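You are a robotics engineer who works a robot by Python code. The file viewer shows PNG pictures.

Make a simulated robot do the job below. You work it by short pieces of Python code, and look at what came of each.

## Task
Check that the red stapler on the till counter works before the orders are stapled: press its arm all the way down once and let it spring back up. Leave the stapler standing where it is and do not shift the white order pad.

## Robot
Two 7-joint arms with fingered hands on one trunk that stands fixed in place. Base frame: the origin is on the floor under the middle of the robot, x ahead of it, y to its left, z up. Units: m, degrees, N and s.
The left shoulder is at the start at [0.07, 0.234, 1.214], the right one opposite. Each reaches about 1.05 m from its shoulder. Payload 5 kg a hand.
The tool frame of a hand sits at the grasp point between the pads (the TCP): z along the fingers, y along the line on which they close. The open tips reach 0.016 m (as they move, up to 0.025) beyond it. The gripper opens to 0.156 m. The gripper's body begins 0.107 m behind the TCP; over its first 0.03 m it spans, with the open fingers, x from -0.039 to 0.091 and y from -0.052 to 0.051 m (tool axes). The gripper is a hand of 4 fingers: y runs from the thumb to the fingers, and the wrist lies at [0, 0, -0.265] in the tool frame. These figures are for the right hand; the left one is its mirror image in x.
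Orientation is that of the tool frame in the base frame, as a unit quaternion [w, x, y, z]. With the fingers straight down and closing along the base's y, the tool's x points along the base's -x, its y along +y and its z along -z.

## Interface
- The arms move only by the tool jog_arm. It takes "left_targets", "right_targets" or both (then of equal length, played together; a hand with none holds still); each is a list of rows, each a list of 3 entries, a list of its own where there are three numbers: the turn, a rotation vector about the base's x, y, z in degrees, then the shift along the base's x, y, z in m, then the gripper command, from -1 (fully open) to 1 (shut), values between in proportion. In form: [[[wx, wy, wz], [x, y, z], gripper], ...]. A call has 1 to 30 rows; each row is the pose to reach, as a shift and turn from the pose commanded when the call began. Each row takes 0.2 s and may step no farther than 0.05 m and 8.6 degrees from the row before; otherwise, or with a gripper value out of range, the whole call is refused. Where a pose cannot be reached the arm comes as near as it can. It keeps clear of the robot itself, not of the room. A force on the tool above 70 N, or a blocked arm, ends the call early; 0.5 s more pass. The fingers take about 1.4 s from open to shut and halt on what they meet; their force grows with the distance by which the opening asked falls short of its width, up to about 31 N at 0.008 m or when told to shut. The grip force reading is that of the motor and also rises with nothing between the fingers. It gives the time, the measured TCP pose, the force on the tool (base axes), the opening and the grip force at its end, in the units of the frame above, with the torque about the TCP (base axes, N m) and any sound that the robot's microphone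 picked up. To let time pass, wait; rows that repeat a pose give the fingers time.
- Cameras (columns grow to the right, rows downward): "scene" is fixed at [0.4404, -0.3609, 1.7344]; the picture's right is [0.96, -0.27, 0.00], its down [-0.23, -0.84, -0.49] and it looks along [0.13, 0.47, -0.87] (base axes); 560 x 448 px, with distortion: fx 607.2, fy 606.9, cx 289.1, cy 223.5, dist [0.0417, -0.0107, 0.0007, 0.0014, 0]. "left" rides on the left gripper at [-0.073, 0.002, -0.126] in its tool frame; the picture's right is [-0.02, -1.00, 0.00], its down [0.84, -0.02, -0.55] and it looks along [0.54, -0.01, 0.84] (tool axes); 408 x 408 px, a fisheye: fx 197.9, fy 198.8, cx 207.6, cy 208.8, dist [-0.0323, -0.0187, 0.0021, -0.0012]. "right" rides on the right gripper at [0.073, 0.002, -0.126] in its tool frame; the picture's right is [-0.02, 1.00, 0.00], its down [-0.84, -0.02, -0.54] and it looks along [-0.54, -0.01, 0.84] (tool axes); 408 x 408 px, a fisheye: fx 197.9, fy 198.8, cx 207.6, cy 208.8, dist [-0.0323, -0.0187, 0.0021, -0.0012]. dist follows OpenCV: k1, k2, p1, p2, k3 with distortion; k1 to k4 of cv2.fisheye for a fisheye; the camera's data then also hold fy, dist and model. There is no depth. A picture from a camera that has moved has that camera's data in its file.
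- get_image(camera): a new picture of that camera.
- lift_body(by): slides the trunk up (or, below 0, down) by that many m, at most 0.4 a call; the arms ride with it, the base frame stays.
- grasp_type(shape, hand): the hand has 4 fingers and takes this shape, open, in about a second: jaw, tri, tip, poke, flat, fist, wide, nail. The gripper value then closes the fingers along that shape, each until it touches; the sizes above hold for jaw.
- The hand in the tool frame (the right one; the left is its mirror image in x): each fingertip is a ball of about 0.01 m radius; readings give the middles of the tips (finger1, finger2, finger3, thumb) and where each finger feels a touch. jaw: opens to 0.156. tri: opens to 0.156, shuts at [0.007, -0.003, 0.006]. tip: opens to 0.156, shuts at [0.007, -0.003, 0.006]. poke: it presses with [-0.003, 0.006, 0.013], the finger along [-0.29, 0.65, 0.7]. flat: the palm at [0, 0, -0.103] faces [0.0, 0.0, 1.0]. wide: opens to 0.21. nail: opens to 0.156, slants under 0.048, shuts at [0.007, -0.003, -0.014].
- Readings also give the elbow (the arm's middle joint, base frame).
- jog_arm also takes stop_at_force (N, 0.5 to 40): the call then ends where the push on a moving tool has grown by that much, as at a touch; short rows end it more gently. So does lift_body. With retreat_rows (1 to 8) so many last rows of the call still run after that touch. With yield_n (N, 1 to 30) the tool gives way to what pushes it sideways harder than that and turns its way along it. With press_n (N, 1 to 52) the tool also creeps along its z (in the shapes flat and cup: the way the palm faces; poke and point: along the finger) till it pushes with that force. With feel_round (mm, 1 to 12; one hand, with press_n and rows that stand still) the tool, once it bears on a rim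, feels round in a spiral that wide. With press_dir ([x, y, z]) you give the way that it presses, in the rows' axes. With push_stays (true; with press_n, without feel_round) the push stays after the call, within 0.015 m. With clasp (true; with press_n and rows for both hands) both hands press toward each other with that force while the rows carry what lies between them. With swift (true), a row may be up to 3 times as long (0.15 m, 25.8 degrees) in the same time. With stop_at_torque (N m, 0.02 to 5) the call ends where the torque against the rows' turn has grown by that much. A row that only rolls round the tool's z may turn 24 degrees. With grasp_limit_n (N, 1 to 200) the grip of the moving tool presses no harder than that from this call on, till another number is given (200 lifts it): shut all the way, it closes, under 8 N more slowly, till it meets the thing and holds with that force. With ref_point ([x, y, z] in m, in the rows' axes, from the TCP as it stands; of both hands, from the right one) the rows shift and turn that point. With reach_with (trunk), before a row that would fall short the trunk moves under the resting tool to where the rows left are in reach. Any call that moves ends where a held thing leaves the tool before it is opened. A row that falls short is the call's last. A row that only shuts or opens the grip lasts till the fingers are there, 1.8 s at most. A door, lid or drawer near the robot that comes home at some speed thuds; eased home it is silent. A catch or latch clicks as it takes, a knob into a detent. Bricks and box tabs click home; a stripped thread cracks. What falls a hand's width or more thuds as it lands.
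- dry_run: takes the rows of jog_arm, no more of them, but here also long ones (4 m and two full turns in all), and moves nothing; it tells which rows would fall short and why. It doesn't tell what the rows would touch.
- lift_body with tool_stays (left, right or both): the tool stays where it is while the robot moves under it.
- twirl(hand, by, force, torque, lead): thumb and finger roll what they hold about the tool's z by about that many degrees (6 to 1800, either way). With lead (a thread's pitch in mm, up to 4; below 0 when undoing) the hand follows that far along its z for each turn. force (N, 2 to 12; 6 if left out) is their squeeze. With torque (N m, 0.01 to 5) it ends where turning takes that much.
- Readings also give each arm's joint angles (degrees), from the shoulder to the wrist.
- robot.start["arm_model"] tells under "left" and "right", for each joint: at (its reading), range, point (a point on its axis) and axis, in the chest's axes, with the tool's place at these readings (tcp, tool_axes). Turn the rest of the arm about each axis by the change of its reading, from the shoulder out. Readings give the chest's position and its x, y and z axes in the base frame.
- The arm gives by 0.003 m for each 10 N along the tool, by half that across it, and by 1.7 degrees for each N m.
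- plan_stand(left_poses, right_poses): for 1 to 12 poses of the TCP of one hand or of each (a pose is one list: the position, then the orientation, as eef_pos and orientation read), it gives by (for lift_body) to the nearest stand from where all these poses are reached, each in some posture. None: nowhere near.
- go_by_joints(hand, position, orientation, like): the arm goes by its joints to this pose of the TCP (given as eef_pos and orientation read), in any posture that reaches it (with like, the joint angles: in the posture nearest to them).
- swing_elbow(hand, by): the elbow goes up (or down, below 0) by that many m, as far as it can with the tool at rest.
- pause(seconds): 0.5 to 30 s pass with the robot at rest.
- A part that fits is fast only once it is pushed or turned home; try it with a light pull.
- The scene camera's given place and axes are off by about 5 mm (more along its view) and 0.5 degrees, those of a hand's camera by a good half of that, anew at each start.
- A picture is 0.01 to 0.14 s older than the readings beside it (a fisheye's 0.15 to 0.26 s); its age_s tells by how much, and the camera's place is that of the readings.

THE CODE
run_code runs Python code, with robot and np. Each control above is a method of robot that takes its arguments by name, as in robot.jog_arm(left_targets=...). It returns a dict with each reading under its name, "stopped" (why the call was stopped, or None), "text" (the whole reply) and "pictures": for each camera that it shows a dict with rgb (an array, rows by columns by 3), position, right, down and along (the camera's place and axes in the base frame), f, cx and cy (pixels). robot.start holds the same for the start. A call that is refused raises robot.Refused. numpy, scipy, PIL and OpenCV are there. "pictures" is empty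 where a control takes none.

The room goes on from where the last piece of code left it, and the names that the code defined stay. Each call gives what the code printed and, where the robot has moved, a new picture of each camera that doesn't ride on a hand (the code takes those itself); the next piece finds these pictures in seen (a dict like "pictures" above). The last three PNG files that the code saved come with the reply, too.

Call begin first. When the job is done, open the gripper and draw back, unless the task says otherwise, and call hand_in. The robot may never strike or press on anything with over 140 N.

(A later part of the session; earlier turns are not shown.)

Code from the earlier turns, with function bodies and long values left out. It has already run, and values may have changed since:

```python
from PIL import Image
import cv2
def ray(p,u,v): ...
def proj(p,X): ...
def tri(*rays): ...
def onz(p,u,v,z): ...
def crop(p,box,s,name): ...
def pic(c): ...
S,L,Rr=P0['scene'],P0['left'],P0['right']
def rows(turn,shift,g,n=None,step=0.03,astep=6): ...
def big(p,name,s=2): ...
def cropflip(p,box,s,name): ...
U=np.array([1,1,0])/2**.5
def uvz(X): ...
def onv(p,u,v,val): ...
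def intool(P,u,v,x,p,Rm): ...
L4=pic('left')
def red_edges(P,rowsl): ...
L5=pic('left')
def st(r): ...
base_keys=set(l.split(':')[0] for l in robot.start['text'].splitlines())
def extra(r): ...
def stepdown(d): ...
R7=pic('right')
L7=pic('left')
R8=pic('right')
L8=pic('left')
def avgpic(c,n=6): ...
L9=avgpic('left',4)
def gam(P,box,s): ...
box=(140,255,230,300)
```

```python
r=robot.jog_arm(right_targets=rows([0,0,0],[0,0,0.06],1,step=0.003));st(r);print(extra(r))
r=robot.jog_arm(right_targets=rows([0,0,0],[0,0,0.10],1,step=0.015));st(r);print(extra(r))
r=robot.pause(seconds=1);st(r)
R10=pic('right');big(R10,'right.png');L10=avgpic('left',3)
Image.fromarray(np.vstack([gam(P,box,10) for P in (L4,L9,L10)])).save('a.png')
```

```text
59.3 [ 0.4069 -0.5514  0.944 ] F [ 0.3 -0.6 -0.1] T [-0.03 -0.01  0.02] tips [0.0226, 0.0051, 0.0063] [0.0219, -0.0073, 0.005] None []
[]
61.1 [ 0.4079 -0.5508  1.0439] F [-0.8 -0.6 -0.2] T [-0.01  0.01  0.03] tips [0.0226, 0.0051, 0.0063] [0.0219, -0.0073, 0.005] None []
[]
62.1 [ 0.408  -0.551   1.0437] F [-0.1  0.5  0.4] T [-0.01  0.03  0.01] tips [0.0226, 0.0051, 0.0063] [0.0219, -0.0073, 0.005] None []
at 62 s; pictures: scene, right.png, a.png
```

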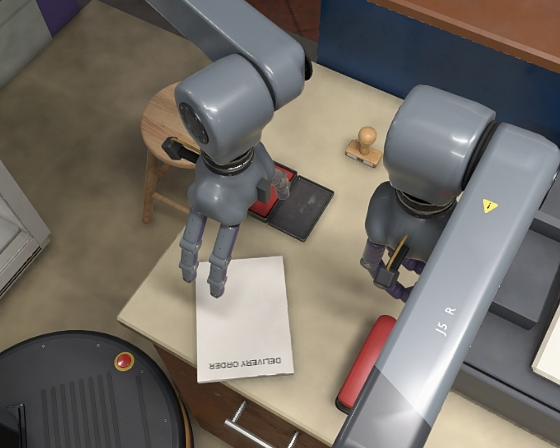

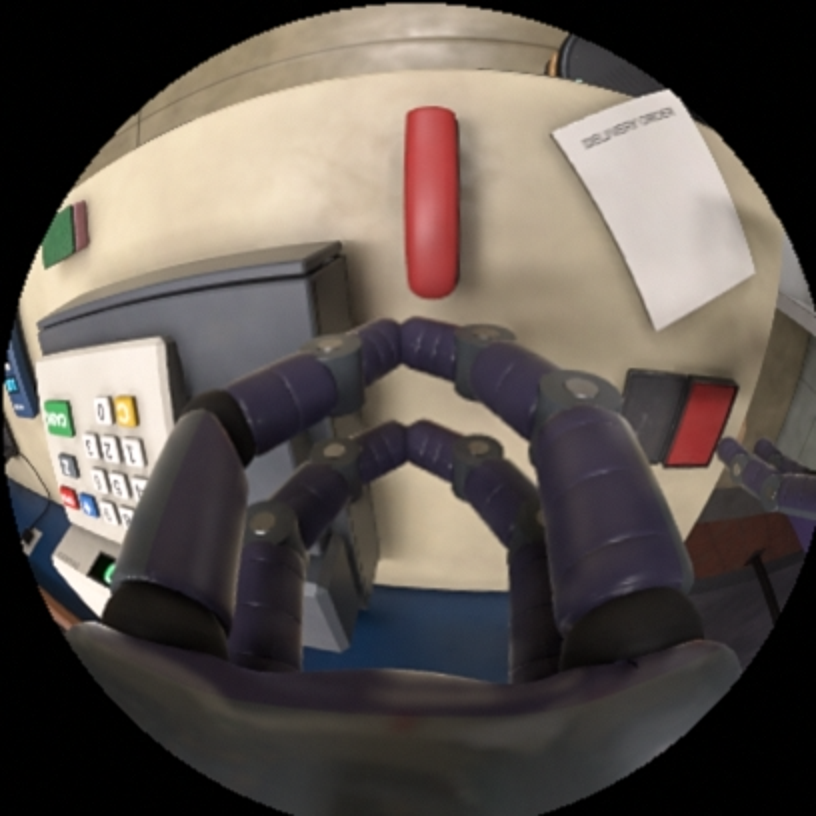

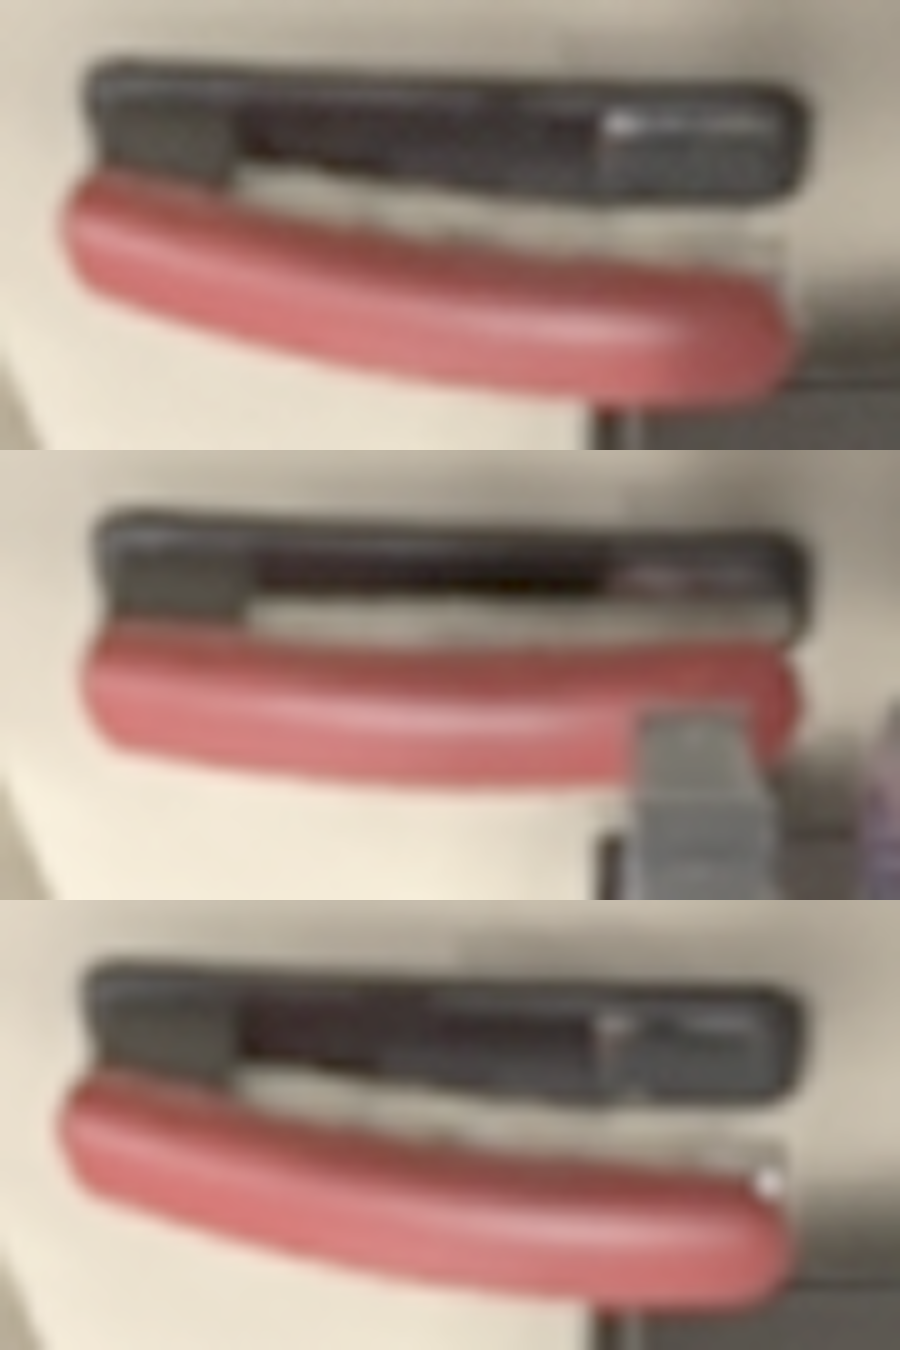

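```python
r=robot.jog_arm(right_targets=rows(6*U,[-0.02,-0.02,0.08],1,n=5),left_targets=rows([0,0,0],[0,0.03,0.12],-1,n=5))
cr=np.array(r['right_eef_pos']);cl=np.array(r['left_eef_pos'])
rr=rows([0,0,-45],np.array([0.4718,-0.3787,1.138])-cr,1,n=14);ll=rows([0,0,-60],np.array([0.49,0.20,1.14])-cl,-1,n=14)
d=robot.dry_run(right_targets=rr,left_targets=ll)['text'];print(d)
if 'every row is in reach' in d:
    r=robot.jog_arm(right_targets=rr,left_targets=ll);print(extra(r))
    r=robot.jog_arm(right_targets=[[[0,0,0],[0,0,0],-1]]*3);print(r['text'])
S2=pic('scene')
b=(170,230,450,440)
ims=[cv2.resize(P['rgb'][b[1]:b[3],b[0]:b[2]],None,fx=2.5,fy=2.5,interpolation=cv2.INTER_CUBIC) for P in (S,S2)]
Image.fromarray(np.hstack(ims)).save('a.png')
def cen(P,f,b):
    a=P['rgb'][b[1]:b[3],b[0]:b[2]].astype(float);m=f(a);ys,xs=np.nonzero(m);return round(xs.mean()+b[0],2),round(ys.mean()+b[1],2),len(xs)
for P in (S,S2): print('stapler',cen(P,lambda a:a[...,0]-a[...,1]>50,(320,300,415,425)),'pad',cen(P,lambda a:a[...,2]>205,(185,250,300,390)))
```

```text
every row is in reach
left fingertips at the last pose, as now bent (base frame): [[0.411, 0.243, 1.133], [0.399, 0.2, 1.132], [0.569, 0.154, 1.133], [0.581, 0.197, 1.133]]
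right fingertips at the last pose, as now bent (base frame): [[0.45, -0.373, 1.132], [0.494, -0.372, 1.132], [0.494, -0.384, 1.132], [0.45, -0.385, 1.133]]
[]
time: 70.1
left_eef_pos: [0.4898, 0.1983, 1.1391]
left_orientation: [0.001, -0.606, 0.795, 0.002]
left_wrist_force: [0.4, -0.6, -0.3]
left_mean force: [0.01, 0.04, -0.09]
left_torque: [-0.01, 0.0, -0.02]
left_width: 0.156
left_finger_force: 0.0
left_shape: jaw
left_fingertips: [[-0.0222, 0.0868, 0.0055], [0.0214, 0.0882, 0.0066], [0.0215, -0.0881, 0.007], [-0.0215, -0.0877, 0.006]]
left_joint angles: [100.3, 60.7, -76.1, 108.3, -77.6, 110.1, 35.2]
left_elbow: [0.2632, 0.5226, 1.2539]
right_eef_pos: [0.4724, -0.3774, 1.1384]
right_orientation: [0.002, -0.003, 1.0, 0.0]
right_wrist_force: [0.0, 0.4, 0.9]
right_mean force: [0.0, -0.08, -0.06]
right_torque: [0.03, -0.02, 0.03]
right_width: 0.1557
right_finger_force: 0.0
right_shape: jaw
right_fingertips: [[0.0225, 0.0883, 0.0077], [-0.0226, 0.0875, 0.006], [-0.0218, -0.0869, 0.0057], [0.0217, -0.088, 0.0062]]
right_joint angles: [99.0, 83.3, -73.9, 107.4, -81.1, 113.3, 115.7]
right_elbow: [0.1412, -0.5791, 1.2317]
right joints allow a turn about the tool's z of: [50.0, -280.0]
trunk travel left (down, up): [-0.593, 0.347]
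chest position: [0.0002, 0.0003, 1.2099]
chest axes: [[1.0, 0.0, -0.0001], [0.0, 1.0, 0.0001], [0.0001, -0.0001, 1.0]]
stapler (np.float64(368.65), np.float64(361.14), 2520) pad (np.float64(241.75), np.float64(317.76), 10560)
stapler (np.float64(368.77), np.float64(361.6), 2517) pad (np.float64(241.75), np.float64(317.77), 10560)
at 70 s; pictures: scene, a.png
```

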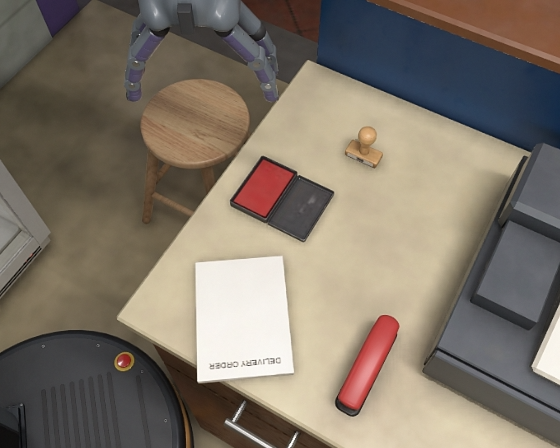

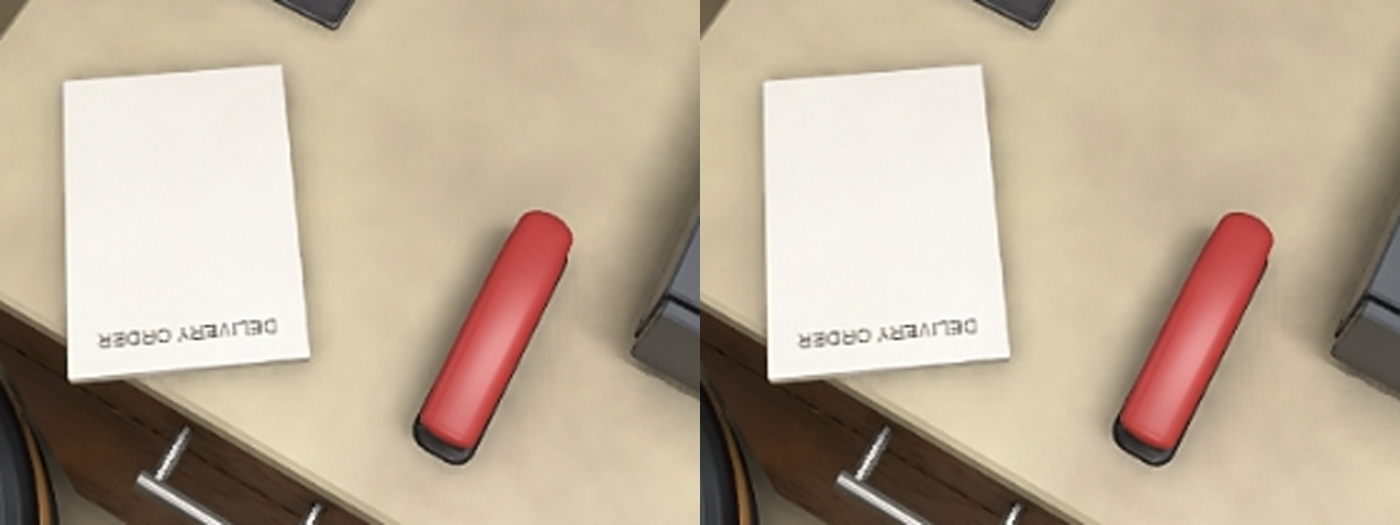

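Request:
hand_in()

```text
Handed in.
```

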